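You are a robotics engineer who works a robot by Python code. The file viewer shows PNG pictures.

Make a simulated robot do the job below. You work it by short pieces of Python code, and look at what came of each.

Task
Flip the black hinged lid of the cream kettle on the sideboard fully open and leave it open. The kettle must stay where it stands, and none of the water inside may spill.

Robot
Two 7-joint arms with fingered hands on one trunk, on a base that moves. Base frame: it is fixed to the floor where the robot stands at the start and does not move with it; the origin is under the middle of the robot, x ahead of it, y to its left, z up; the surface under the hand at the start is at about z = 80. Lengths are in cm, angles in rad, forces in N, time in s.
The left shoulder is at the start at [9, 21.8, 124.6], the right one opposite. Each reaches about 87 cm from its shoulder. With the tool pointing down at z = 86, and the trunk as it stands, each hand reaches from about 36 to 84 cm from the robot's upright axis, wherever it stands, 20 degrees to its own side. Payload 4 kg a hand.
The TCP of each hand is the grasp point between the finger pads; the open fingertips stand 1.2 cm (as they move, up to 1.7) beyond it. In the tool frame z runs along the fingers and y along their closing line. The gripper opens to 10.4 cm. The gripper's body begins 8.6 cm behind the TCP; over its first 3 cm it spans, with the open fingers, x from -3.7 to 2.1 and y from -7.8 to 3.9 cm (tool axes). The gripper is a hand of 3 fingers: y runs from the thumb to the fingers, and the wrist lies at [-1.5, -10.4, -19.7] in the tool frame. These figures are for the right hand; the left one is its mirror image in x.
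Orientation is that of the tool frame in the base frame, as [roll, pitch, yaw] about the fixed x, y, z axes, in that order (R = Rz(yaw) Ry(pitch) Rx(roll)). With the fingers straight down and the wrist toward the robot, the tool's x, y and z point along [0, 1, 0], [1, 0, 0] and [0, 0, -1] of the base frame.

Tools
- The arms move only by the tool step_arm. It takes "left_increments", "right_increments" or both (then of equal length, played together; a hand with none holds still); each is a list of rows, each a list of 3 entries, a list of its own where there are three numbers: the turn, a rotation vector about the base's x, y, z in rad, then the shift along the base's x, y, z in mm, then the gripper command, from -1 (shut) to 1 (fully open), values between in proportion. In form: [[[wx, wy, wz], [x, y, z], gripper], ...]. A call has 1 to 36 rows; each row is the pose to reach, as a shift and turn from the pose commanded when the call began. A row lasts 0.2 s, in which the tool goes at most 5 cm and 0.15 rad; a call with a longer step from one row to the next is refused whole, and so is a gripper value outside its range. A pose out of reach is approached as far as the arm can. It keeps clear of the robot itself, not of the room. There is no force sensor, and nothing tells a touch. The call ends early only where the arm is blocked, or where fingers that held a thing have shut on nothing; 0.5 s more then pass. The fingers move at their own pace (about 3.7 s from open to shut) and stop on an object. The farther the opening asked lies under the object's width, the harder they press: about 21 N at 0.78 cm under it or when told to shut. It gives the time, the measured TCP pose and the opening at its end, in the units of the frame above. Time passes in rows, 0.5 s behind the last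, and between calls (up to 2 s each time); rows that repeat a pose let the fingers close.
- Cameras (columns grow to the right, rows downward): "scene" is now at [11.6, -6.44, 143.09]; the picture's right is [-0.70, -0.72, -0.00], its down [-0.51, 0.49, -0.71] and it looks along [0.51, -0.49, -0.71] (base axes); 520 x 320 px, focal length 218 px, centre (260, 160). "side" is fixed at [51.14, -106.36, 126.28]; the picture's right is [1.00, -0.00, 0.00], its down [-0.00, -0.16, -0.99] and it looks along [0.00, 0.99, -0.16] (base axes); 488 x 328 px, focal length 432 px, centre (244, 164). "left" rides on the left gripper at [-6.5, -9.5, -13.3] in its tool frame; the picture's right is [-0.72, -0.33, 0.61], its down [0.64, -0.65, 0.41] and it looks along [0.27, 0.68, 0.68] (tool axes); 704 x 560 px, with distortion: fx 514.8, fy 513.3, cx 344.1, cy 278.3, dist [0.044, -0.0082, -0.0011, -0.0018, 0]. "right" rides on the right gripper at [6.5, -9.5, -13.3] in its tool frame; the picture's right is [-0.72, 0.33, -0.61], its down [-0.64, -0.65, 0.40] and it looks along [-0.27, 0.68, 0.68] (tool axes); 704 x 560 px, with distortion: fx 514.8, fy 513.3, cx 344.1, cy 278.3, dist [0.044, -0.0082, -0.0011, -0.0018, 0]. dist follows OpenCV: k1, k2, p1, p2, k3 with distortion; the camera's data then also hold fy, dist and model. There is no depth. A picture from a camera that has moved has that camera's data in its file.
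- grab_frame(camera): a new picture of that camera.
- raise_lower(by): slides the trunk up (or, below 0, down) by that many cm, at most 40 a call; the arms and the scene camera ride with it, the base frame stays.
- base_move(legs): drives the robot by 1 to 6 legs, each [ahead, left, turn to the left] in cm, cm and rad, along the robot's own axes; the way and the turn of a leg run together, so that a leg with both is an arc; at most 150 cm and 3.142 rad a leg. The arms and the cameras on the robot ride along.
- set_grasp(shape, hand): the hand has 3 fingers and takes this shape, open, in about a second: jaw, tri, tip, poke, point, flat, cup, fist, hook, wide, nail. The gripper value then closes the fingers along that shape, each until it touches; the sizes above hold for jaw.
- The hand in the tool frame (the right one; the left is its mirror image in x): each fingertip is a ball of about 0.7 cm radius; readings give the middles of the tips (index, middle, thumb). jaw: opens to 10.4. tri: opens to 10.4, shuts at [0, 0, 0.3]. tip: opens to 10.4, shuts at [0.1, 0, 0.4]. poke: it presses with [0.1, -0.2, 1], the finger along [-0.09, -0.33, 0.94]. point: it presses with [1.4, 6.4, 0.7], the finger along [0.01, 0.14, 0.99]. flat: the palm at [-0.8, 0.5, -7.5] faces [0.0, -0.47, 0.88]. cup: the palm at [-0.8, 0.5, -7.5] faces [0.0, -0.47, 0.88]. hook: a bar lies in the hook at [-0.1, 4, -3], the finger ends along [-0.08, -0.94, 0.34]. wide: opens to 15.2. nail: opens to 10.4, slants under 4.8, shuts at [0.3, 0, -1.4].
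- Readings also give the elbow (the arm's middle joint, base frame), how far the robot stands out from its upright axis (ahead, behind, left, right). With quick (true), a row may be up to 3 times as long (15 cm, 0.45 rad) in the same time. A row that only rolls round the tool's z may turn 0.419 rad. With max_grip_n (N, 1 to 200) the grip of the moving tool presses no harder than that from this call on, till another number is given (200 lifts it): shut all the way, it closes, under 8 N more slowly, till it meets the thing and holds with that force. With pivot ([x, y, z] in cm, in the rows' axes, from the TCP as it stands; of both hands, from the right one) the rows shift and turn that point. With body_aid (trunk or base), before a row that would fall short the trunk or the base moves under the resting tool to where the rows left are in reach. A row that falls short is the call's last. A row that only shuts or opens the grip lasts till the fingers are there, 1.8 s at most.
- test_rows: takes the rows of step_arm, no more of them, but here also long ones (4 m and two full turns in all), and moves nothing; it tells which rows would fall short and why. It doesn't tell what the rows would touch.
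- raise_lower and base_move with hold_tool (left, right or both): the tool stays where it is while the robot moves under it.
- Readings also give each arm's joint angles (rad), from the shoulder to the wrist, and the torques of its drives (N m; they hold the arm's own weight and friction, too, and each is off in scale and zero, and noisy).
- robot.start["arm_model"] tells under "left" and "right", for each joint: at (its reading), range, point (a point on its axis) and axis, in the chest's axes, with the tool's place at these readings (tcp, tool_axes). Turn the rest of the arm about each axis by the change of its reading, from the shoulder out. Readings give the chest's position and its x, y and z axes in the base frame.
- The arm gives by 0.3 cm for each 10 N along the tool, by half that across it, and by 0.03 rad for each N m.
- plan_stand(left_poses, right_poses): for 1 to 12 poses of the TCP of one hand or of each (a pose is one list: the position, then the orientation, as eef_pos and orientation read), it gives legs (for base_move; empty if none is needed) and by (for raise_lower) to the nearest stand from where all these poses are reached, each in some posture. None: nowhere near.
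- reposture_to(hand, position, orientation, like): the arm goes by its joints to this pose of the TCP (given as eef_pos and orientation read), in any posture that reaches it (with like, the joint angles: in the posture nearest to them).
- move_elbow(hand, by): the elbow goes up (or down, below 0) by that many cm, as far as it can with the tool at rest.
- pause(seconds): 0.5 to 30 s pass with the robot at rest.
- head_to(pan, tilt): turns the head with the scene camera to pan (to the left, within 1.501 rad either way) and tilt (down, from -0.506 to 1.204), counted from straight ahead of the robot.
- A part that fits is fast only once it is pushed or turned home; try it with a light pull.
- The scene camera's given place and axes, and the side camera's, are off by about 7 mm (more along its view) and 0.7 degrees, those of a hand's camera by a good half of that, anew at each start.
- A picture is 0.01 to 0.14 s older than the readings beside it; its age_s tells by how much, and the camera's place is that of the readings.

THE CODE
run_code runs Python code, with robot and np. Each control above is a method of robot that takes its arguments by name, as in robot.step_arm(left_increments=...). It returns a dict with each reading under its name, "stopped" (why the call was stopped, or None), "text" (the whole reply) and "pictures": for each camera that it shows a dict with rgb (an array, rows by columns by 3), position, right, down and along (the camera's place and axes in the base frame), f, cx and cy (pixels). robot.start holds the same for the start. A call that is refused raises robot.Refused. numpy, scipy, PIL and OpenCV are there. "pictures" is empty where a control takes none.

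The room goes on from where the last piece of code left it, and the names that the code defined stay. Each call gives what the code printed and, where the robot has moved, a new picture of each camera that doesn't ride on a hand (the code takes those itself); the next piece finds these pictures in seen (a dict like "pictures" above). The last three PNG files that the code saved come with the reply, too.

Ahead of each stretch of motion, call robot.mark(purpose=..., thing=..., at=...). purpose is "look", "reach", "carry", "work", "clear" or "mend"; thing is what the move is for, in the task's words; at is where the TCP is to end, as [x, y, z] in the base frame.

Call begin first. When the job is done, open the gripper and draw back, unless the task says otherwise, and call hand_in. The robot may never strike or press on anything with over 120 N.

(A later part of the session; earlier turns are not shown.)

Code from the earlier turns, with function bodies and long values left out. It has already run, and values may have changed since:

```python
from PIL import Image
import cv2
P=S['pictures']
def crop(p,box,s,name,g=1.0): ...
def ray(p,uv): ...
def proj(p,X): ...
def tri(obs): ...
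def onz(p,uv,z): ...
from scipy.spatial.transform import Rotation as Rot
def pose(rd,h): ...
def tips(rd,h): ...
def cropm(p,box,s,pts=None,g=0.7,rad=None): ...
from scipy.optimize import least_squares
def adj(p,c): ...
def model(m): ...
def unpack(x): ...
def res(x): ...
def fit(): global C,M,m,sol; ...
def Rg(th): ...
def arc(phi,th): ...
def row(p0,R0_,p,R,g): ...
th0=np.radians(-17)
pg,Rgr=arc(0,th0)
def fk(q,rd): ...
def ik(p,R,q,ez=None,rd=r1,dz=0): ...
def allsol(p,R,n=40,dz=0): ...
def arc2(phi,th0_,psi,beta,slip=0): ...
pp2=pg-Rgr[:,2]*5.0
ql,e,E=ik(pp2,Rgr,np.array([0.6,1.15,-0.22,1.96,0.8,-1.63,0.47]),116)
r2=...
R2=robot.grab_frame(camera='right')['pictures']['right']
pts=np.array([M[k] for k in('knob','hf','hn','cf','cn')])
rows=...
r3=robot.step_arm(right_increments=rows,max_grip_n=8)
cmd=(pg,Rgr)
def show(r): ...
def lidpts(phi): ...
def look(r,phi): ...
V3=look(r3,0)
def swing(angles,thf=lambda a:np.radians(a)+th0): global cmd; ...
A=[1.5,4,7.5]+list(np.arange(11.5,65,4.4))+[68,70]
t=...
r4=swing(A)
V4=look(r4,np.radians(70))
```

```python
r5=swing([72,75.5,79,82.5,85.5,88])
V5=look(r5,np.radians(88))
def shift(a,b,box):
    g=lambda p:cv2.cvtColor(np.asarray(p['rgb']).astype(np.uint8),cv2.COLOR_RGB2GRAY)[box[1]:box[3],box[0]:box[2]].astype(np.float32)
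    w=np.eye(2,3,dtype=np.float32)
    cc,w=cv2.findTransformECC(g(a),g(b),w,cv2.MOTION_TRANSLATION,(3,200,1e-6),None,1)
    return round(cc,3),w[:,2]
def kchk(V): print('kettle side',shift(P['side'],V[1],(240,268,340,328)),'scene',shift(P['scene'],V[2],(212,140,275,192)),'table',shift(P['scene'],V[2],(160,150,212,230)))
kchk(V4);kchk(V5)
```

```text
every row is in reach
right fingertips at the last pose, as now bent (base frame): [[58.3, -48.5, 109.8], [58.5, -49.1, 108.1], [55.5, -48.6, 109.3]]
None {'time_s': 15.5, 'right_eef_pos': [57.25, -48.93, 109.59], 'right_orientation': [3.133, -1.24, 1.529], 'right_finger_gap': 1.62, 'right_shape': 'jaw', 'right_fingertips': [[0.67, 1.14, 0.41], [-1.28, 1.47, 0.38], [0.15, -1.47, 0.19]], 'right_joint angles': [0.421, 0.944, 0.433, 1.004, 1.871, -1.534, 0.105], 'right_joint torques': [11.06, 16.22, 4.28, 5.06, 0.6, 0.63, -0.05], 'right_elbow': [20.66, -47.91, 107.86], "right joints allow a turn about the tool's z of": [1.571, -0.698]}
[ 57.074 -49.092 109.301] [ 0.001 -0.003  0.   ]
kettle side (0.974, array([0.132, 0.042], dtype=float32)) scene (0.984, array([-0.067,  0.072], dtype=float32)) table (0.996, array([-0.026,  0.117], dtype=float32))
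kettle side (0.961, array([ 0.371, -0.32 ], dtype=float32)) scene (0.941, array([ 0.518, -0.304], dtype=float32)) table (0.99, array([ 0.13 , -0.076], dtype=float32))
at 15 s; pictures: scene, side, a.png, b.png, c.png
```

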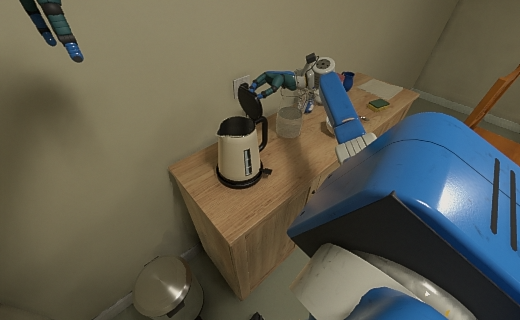

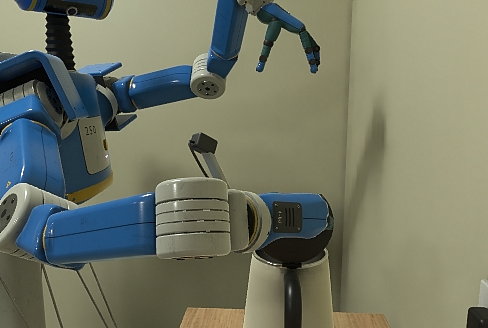

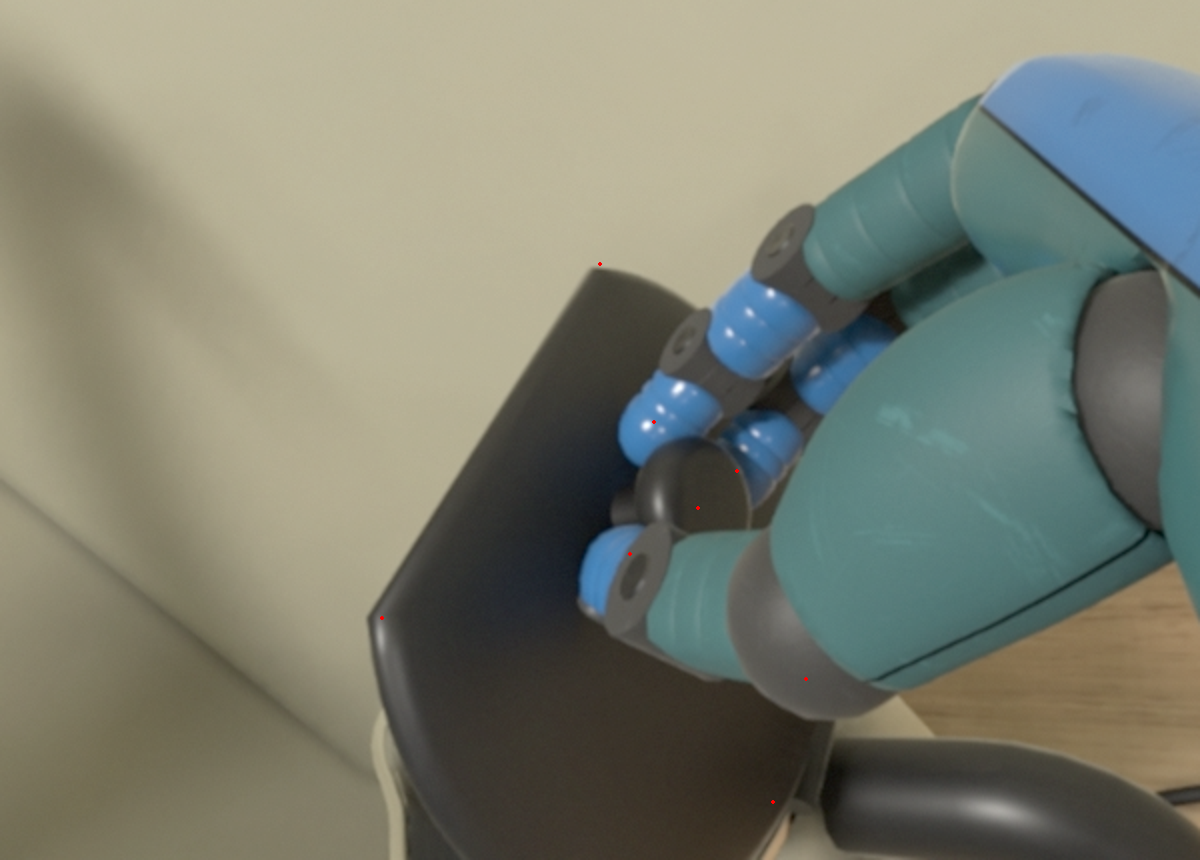

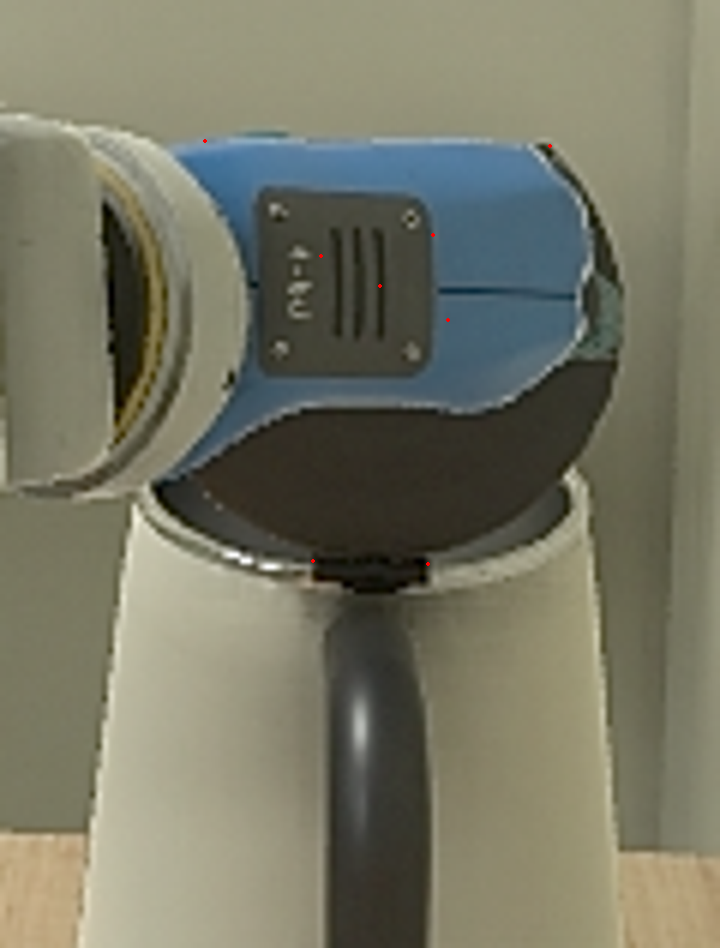

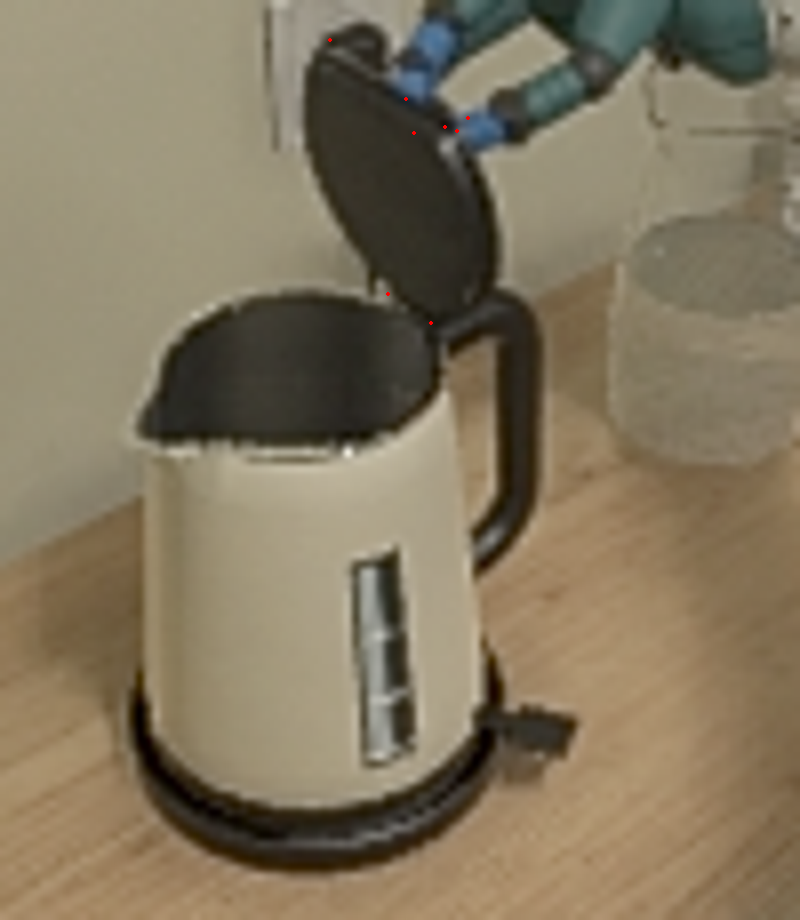

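```python
ims=[cropm(V[0],(170,240,470,560),3,g=0.55) for V in (V4,V5)]
Image.fromarray(np.hstack([np.array(i) for i in ims])).save('a.png')
ims=[cropm(V,(205,80,280,195),8,g=0.7) for V in (V3[2],V4[2],V5[2])]
Image.fromarray(np.hstack([np.array(i) for i in ims])).save('b.png')
def uv(x,y): return np.array([x/2-.5,130+y/2-.5])
obs={'V3':(V3,0,dict(knob=uv(686,493),cf=uv(590,257),cn=uv(366,597),hn=uv(770,790))),
'V4':(V4,70,dict(knob=uv(693,501),cf=uv(596,261),cn=uv(370,610),hn=uv(771,802))),
'V5':(V5,85,dict(knob=uv(693,499),cf=uv(594,268),cn=uv(368,620),hn=uv(806,808)))}
# lid-fixed points from V3 on their known x-planes
base={}
for k,u in obs['V3'][2].items():
    o,d=ray(adj(V3[0],C['right']),u);base[k]=o+d*((M[k]-o)@M['ax'])/(d@M['ax'])
print(base)
for n,(V,a0,O) in obs.items():
    cam=adj(V[0],C['right'])
    f=lambda x:np.concatenate([proj(cam,M['H']+x[1]*M['fw']+[0,0,x[2]]+Rot.from_rotvec(M['ax']*np.radians(x[0])).apply(base[k]-M['H']))[0]-u for k,u in O.items()])
    s=least_squares(f,[a0,0,0]);print(n,s.x,s.fun)
```

```text
{'knob': array([ 57.6  , -39.639, 103.935]), 'cf': array([ 61.803, -37.085, 101.64 ]), 'cn': array([ 53.687, -36.451, 101.745]), 'hn': array([ 55.832, -47.095, 101.832])}
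V3 [-0.001 -0.001  0.003] [ 0.003  0.002 -0.014  0.014  0.011 -0.013  0.001 -0.013]
V4 [71.172 -0.025  0.23 ] [ 0.418  1.315  0.55  -0.586 -1.114 -0.441  0.159  0.449]
V5 [83.295 -0.528 -0.072] [-0.025  0.81  -0.444  2.211  0.76  -2.634  0.258 -1.227]
at 15 s; pictures: a.png, b.png
```

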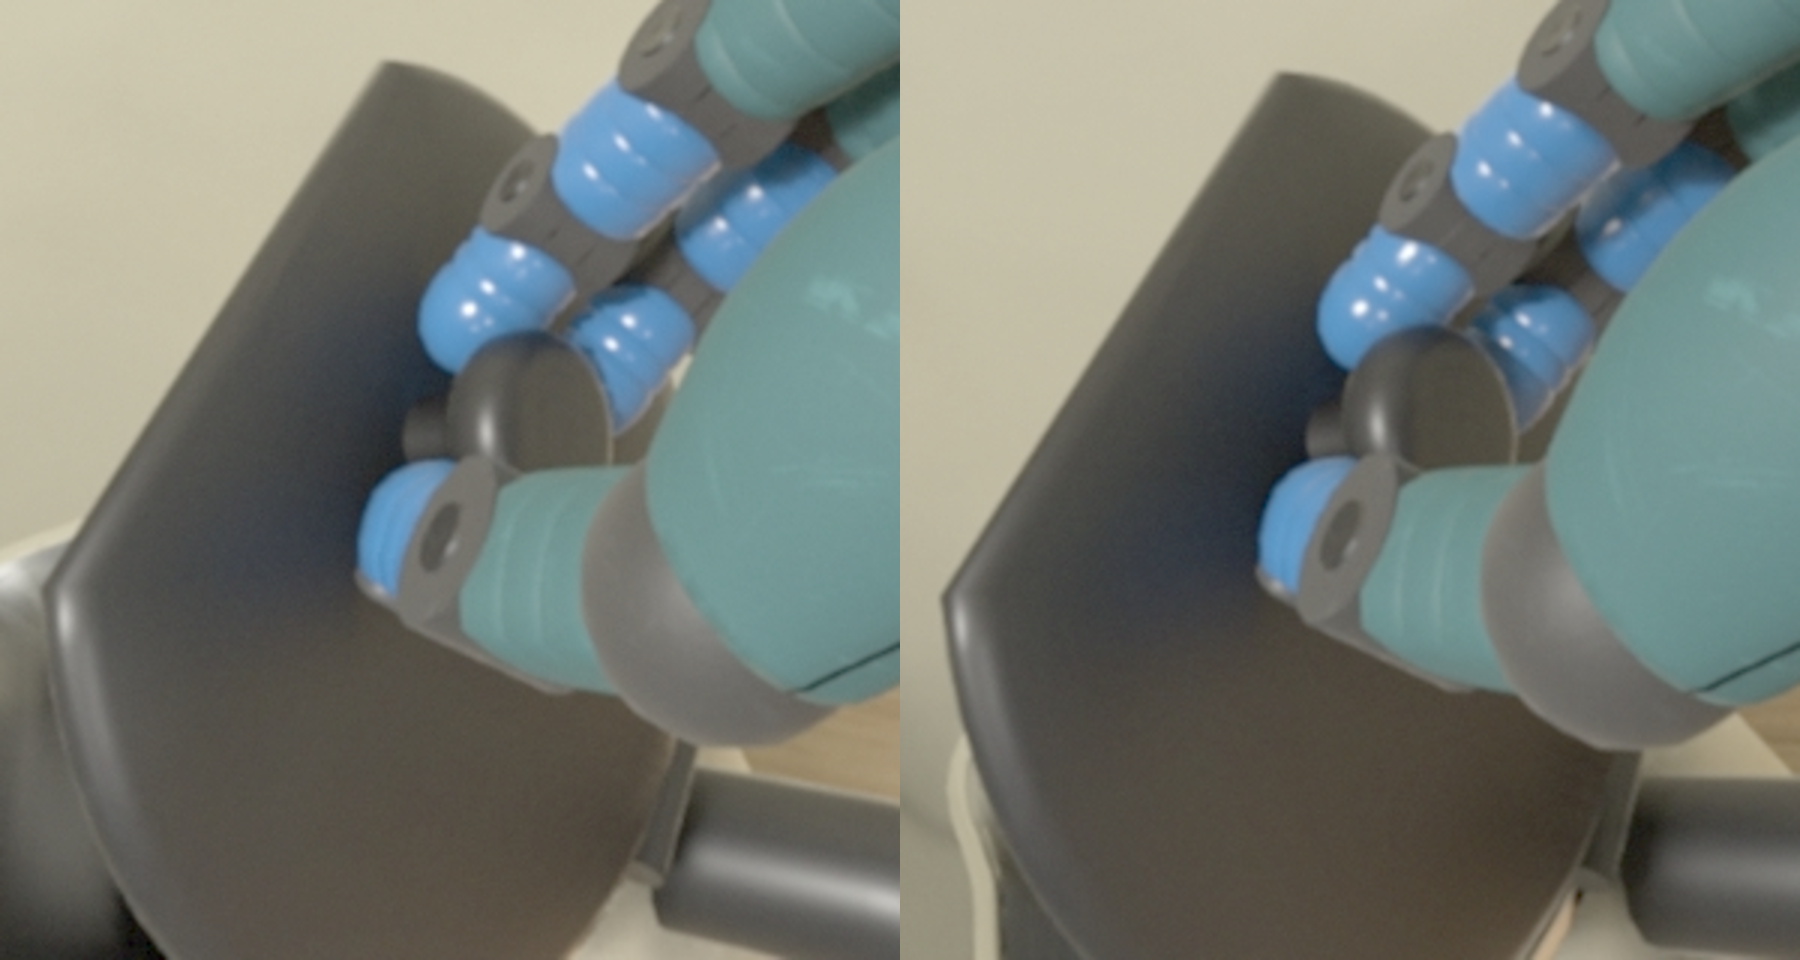

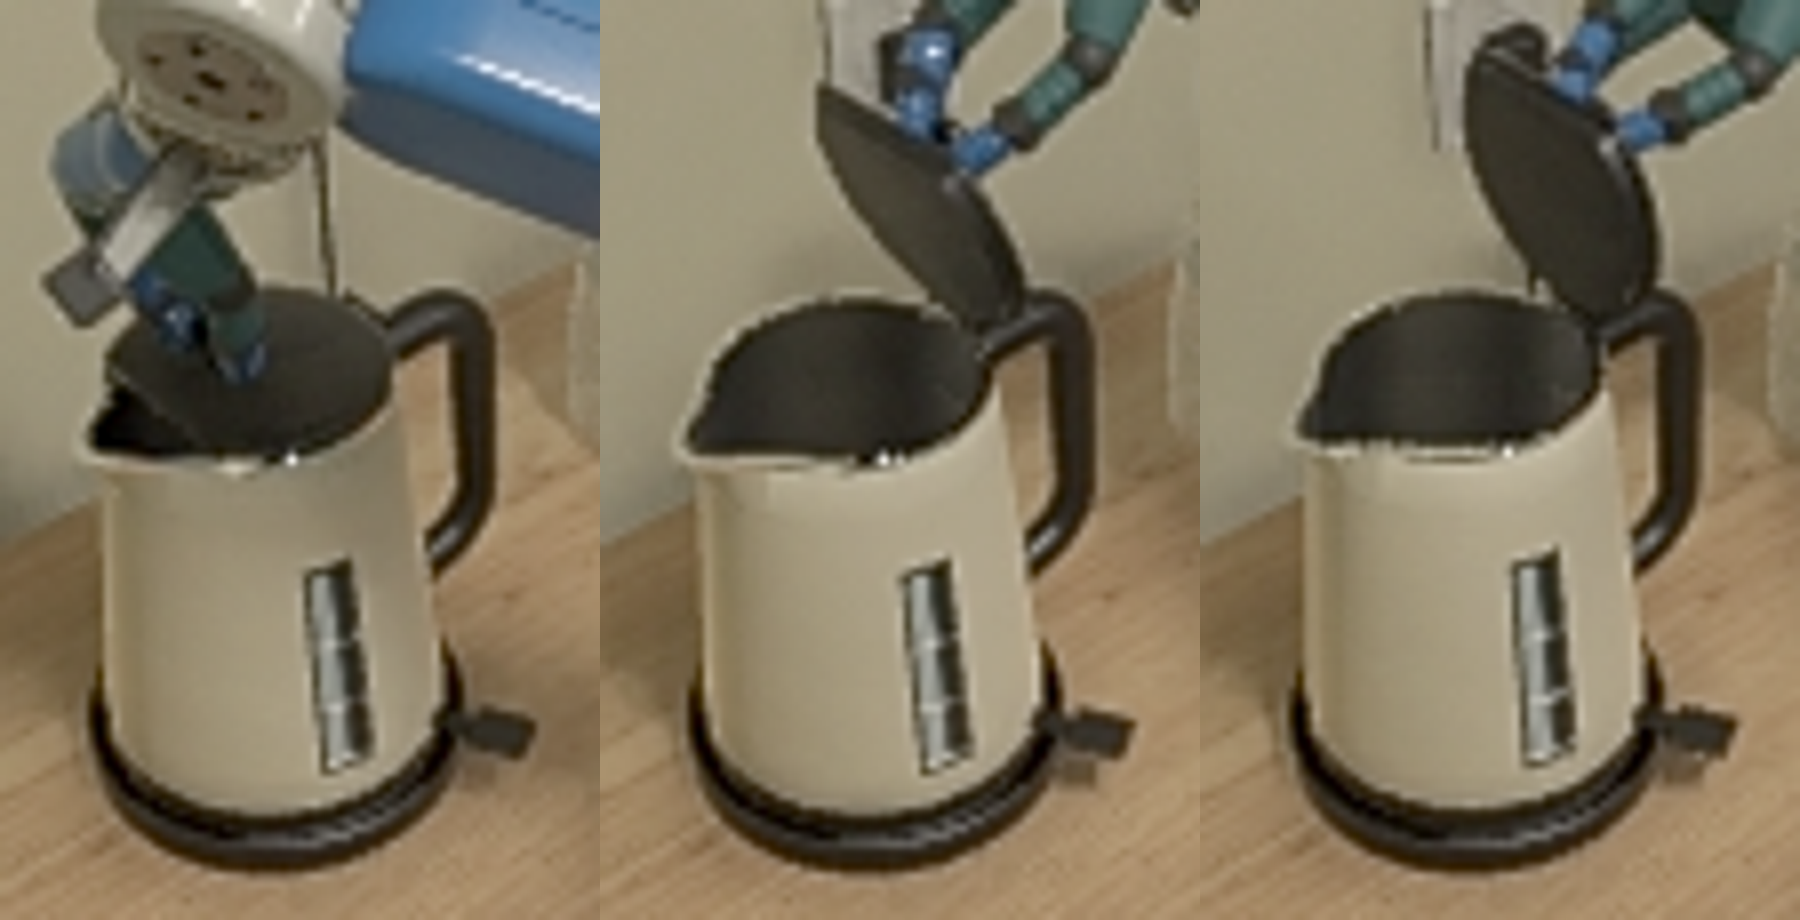

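```python
ps=[arc(np.radians(a),np.radians(t)+th0) for a,t in((86.3,87.5),(84,86.9),(82.2,86.4))]
robot.mark(purpose='mend',thing='cream kettle (let it sit flat, lid at its stop)',at=ps[-1][0].tolist())
r6=robot.step_arm(right_increments=[row(*cmd,*p,-1) for p in ps]);cmd=ps[-1];show(r6);print(cmd[0])
V6=look(r6,np.radians(81));kchk(V6)
```

```text
None {'time_s': 16.4, 'right_eef_pos': [57.09, -48.26, 109.42], 'right_orientation': [3.136, -1.211, 1.526], 'right_finger_gap': 1.65, 'right_shape': 'jaw', 'right_fingertips': [[0.67, 1.14, 0.41], [-1.28, 1.47, 0.38], [0.05, -1.46, 0.15]], 'right_joint angles': [0.403, 0.941, 0.429, 1.061, 1.855, -1.515, 0.126], 'right_joint torques': [12.2, 15.24, 4.56, 5.57, 1.09, 0.95, 0.13], 'right_elbow': [20.14, -47.98, 107.66], "right joints allow a turn about the tool's z of": [1.745, -0.698]}
[ 57.113 -48.314 109.461]
kettle side (0.979, array([ 0.08 , -0.088], dtype=float32)) scene (0.979, array([ 0.092, -0.03 ], dtype=float32)) table (0.998, array([0.047, 0.009], dtype=float32))
at 16 s; pictures: scene, side, a.png, b.png, c.png
```

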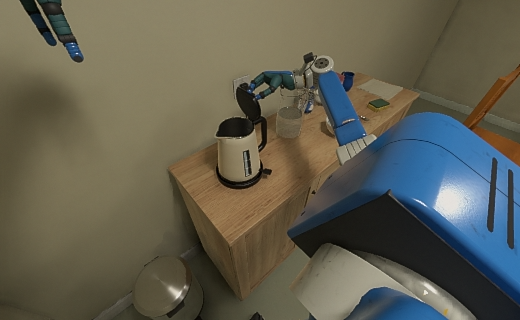

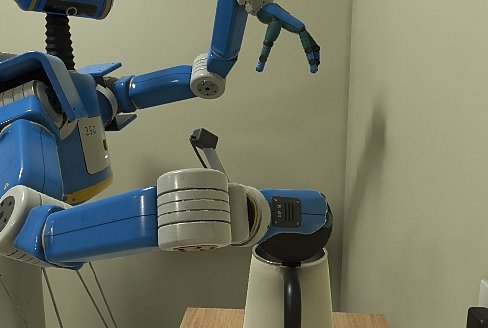

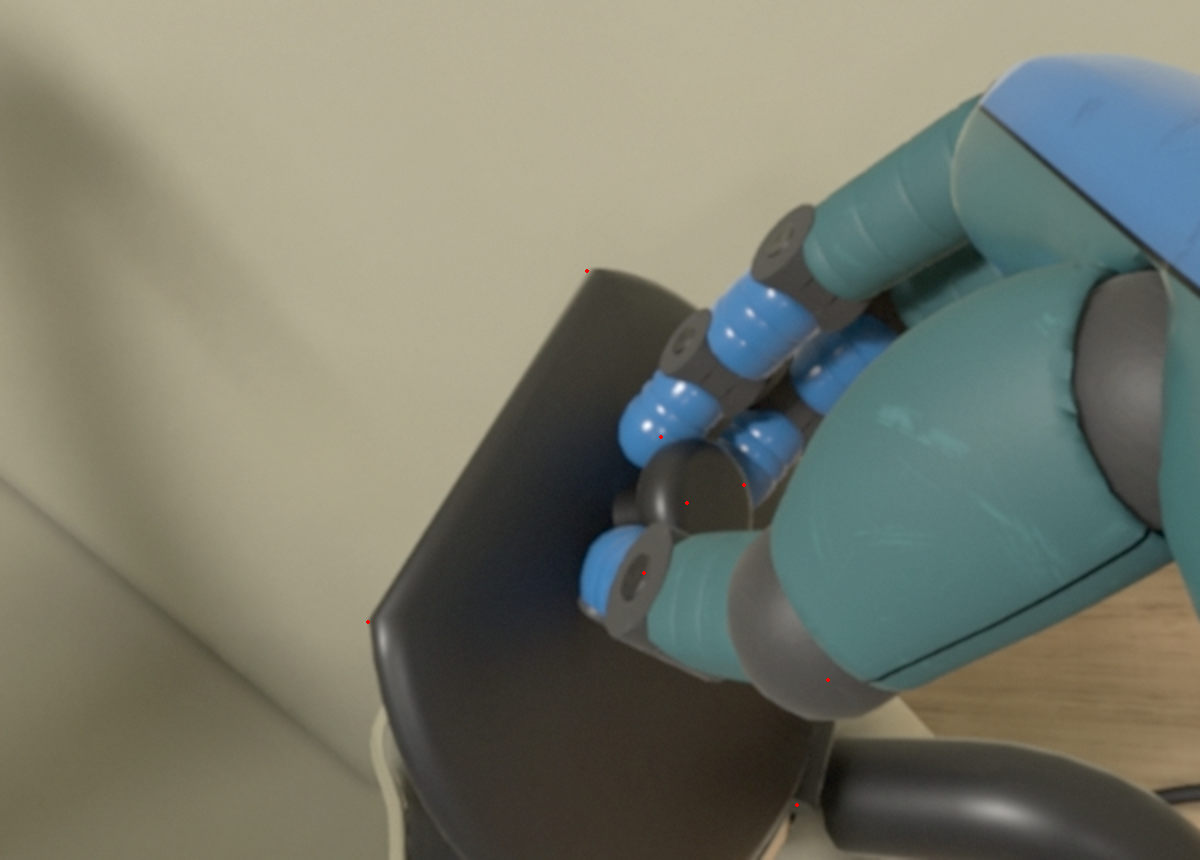

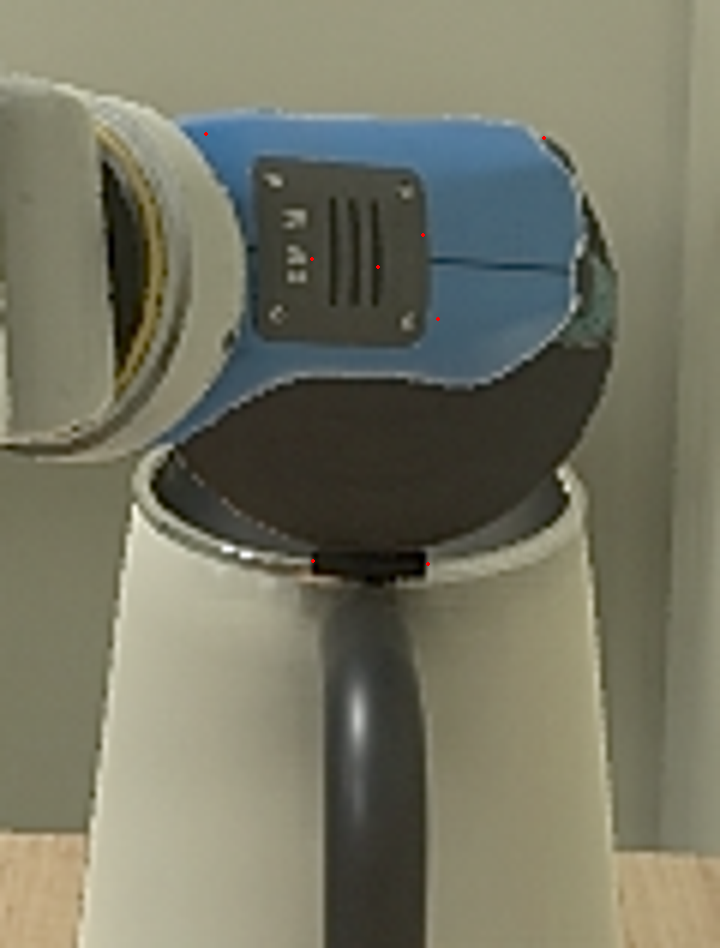

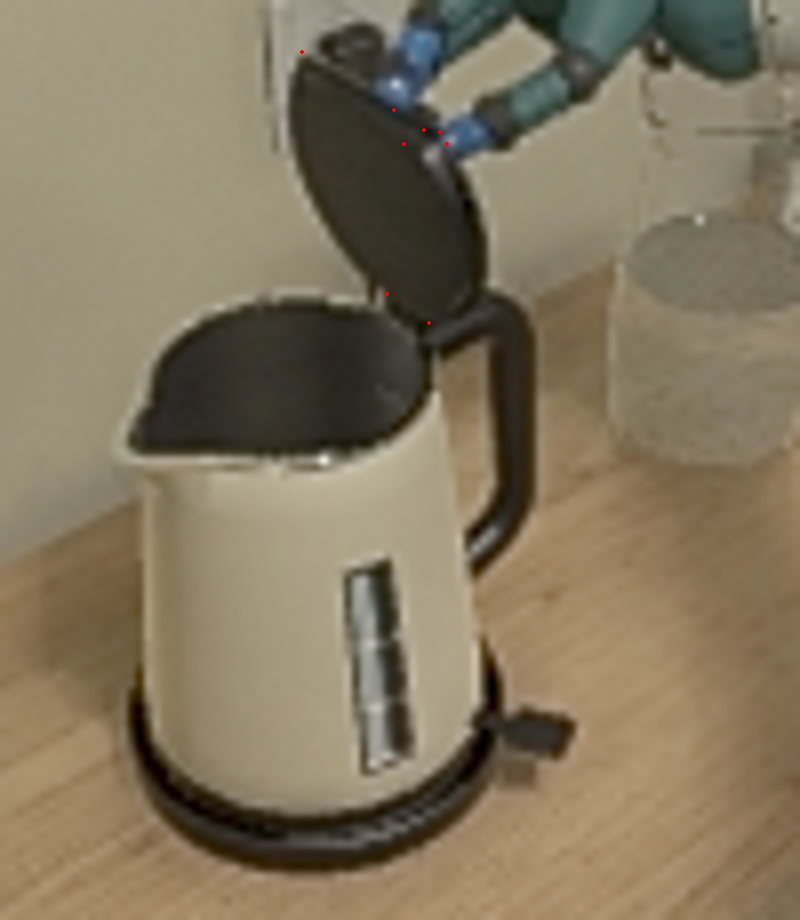

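```python
p,R=cmd
pe=p+np.array([-5,-8,10.]);c1=p-R[:,2]*6
rows=[row(p,R,p,R,-0.25)]
N=9
for i in range(1,N+1):
    u=i/N;s=0.25*u+0.75*(3*u*u-2*u**3)
    rows.append(row(p,R,(1-s)**2*p+2*s*(1-s)*c1+s*s*pe,Rot.from_rotvec(-M['ax']*0.2*s).as_matrix()@R,-0.25+1.25*u))
t=robot.test_rows(right_increments=rows)['text'];print(t);assert t.startswith('every')
robot.mark(purpose='clear',thing='black hinged lid of the kettle',at=pe.tolist())
r7=robot.step_arm(right_increments=rows);show(r7)
V7=look(r7,np.radians(81));kchk(V7)
```

```text
every row is in reach
right fingertips at the last pose, as now bent (base frame): [[53.3, -55.6, 120.0], [53.6, -56.6, 118.3], [50.6, -56.0, 119.5]]
None {'time_s': 20.2, 'right_eef_pos': [52.21, -56.09, 119.39], 'right_orientation': [3.14, -1.012, 1.521], 'right_finger_gap': 9.92, 'right_shape': 'jaw', 'right_fingertips': [[0.59, 5.79, 0.3], [-1.14, 5.88, 0.47], [0.01, -6.01, 0.28]], 'right_joint angles': [0.52, 1.223, 0.442, 0.904, 1.827, -1.717, 0.091], 'right_joint torques': [10.29, 15.96, 4.02, 4.78, 0.86, 0.49, 0.07], 'right_elbow': [19.51, -52.19, 116.33], "right joints allow a turn about the tool's z of": [1.396, -0.524]}
kettle side (0.975, array([ 0.148, -0.091], dtype=float32)) scene (0.983, array([0.002, 0.034], dtype=float32)) table (0.996, array([-0.004,  0.112], dtype=float32))
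at 20 s; pictures: scene, side, a.png, b.png, c.png
```

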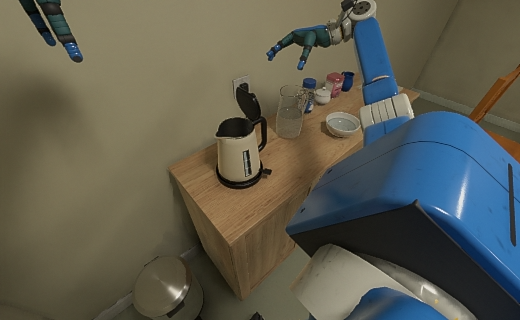

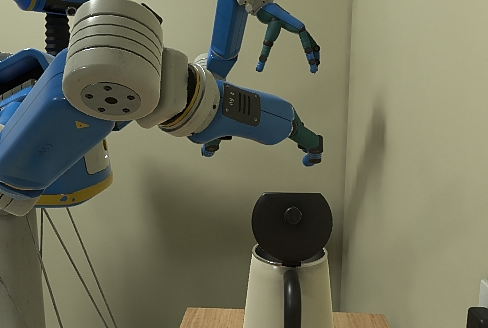

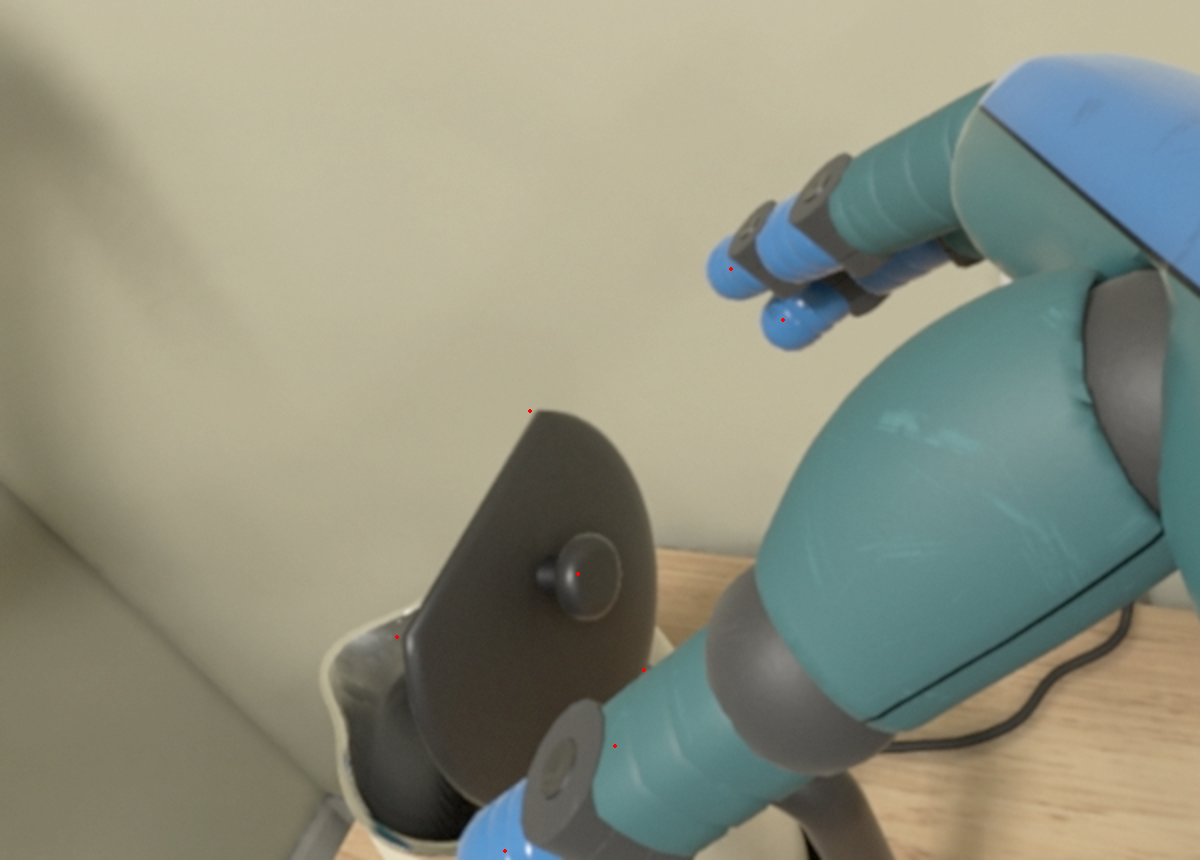

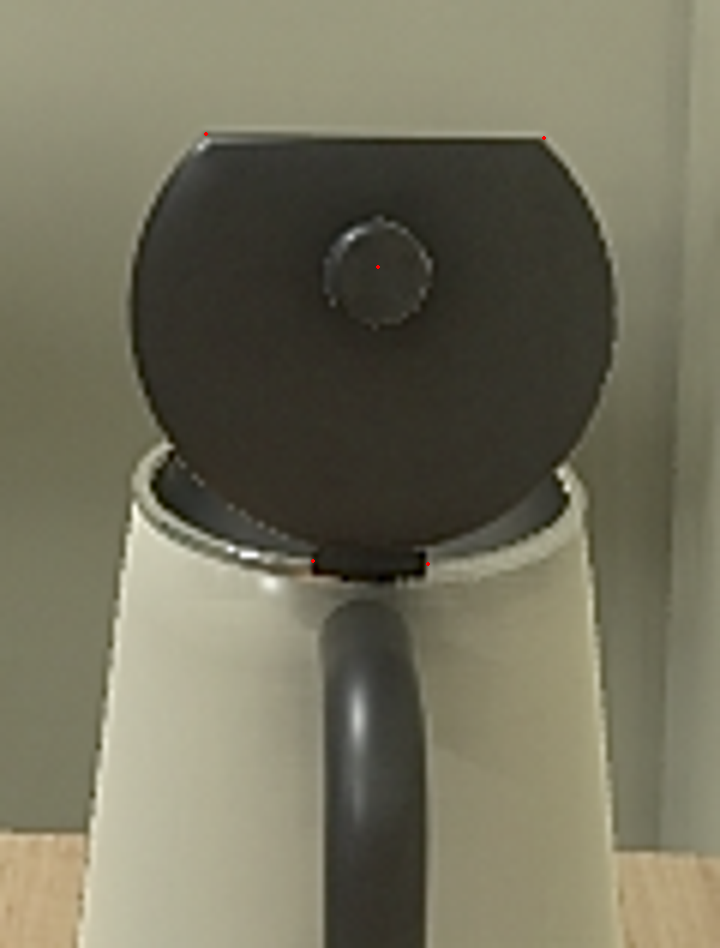

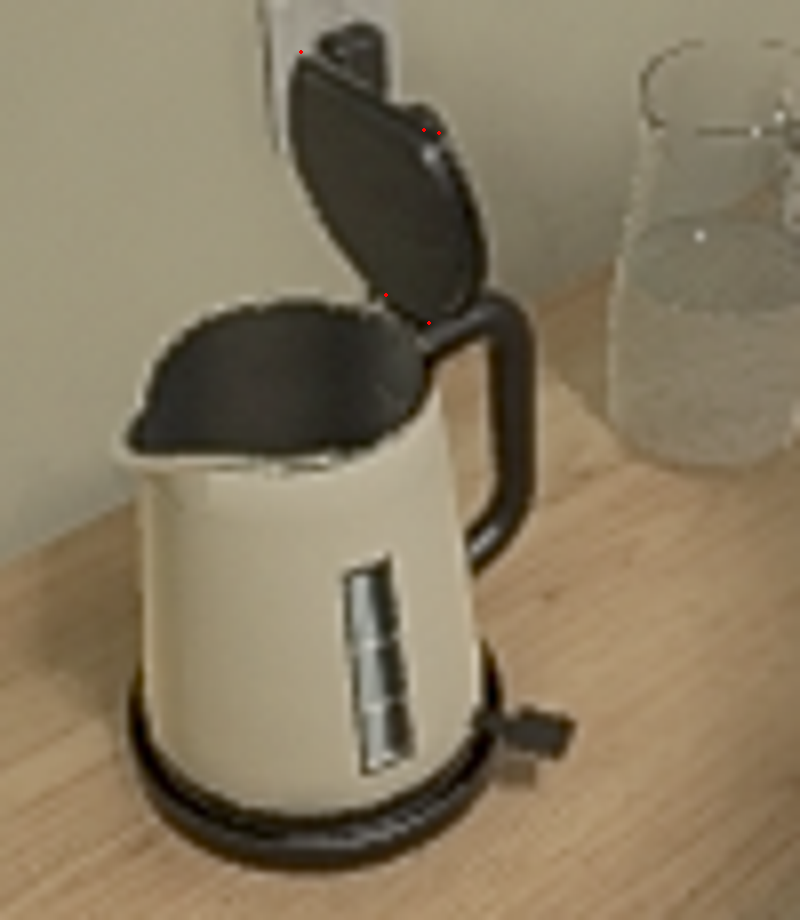

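```python
import time;time.sleep(2)
g=robot.grab_frame(camera='scene');s2=robot.grab_frame(camera='side');print(g['text'][:200])
print('lid shift',shift(V7[2],g['pictures']['scene'],(230,82,266,122)),shift(V7[1],s2['pictures']['side'],(245,185,340,262)))
Image.fromarray(np.vstack([np.array(cropm(v,(160,60,420,240),3)) for v in (P['scene'],g['pictures']['scene'])])).save('a.png')
```

```text
taken
lid shift (1.0, array([ 0.001, -0.01 ], dtype=float32)) (1.0, array([0.003, 0.001], dtype=float32))
at 20 s; pictures: a.png
```

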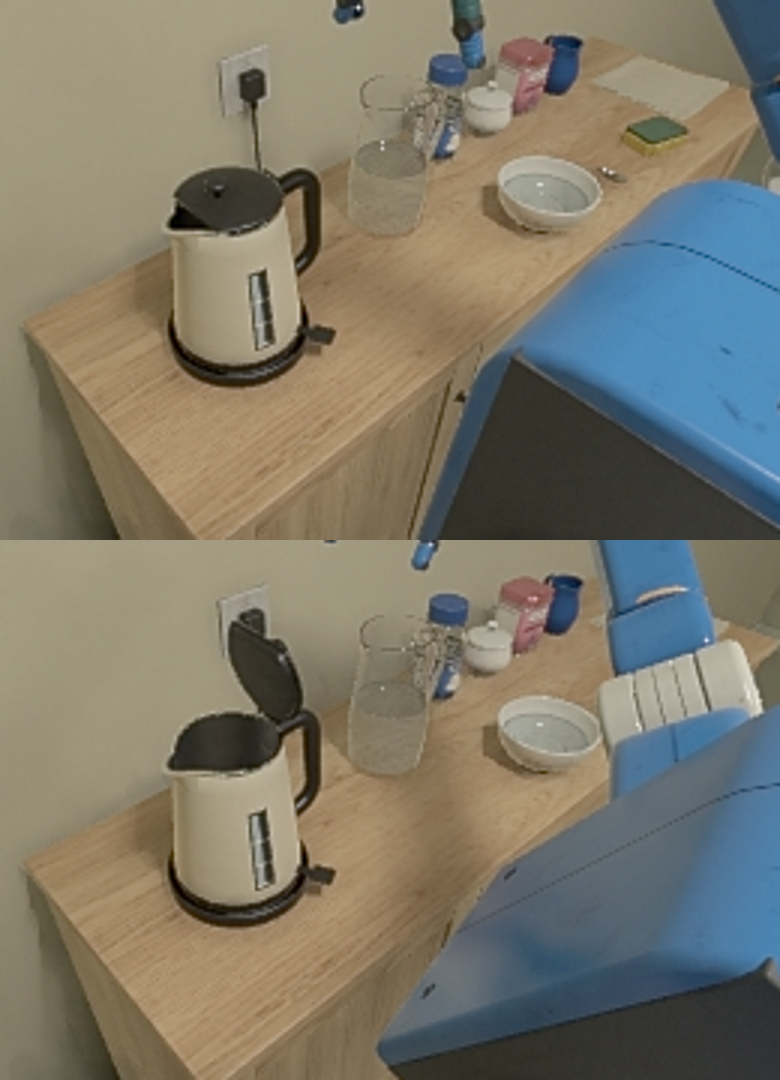

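Request:
hand_in()

```text
Handed in.
```

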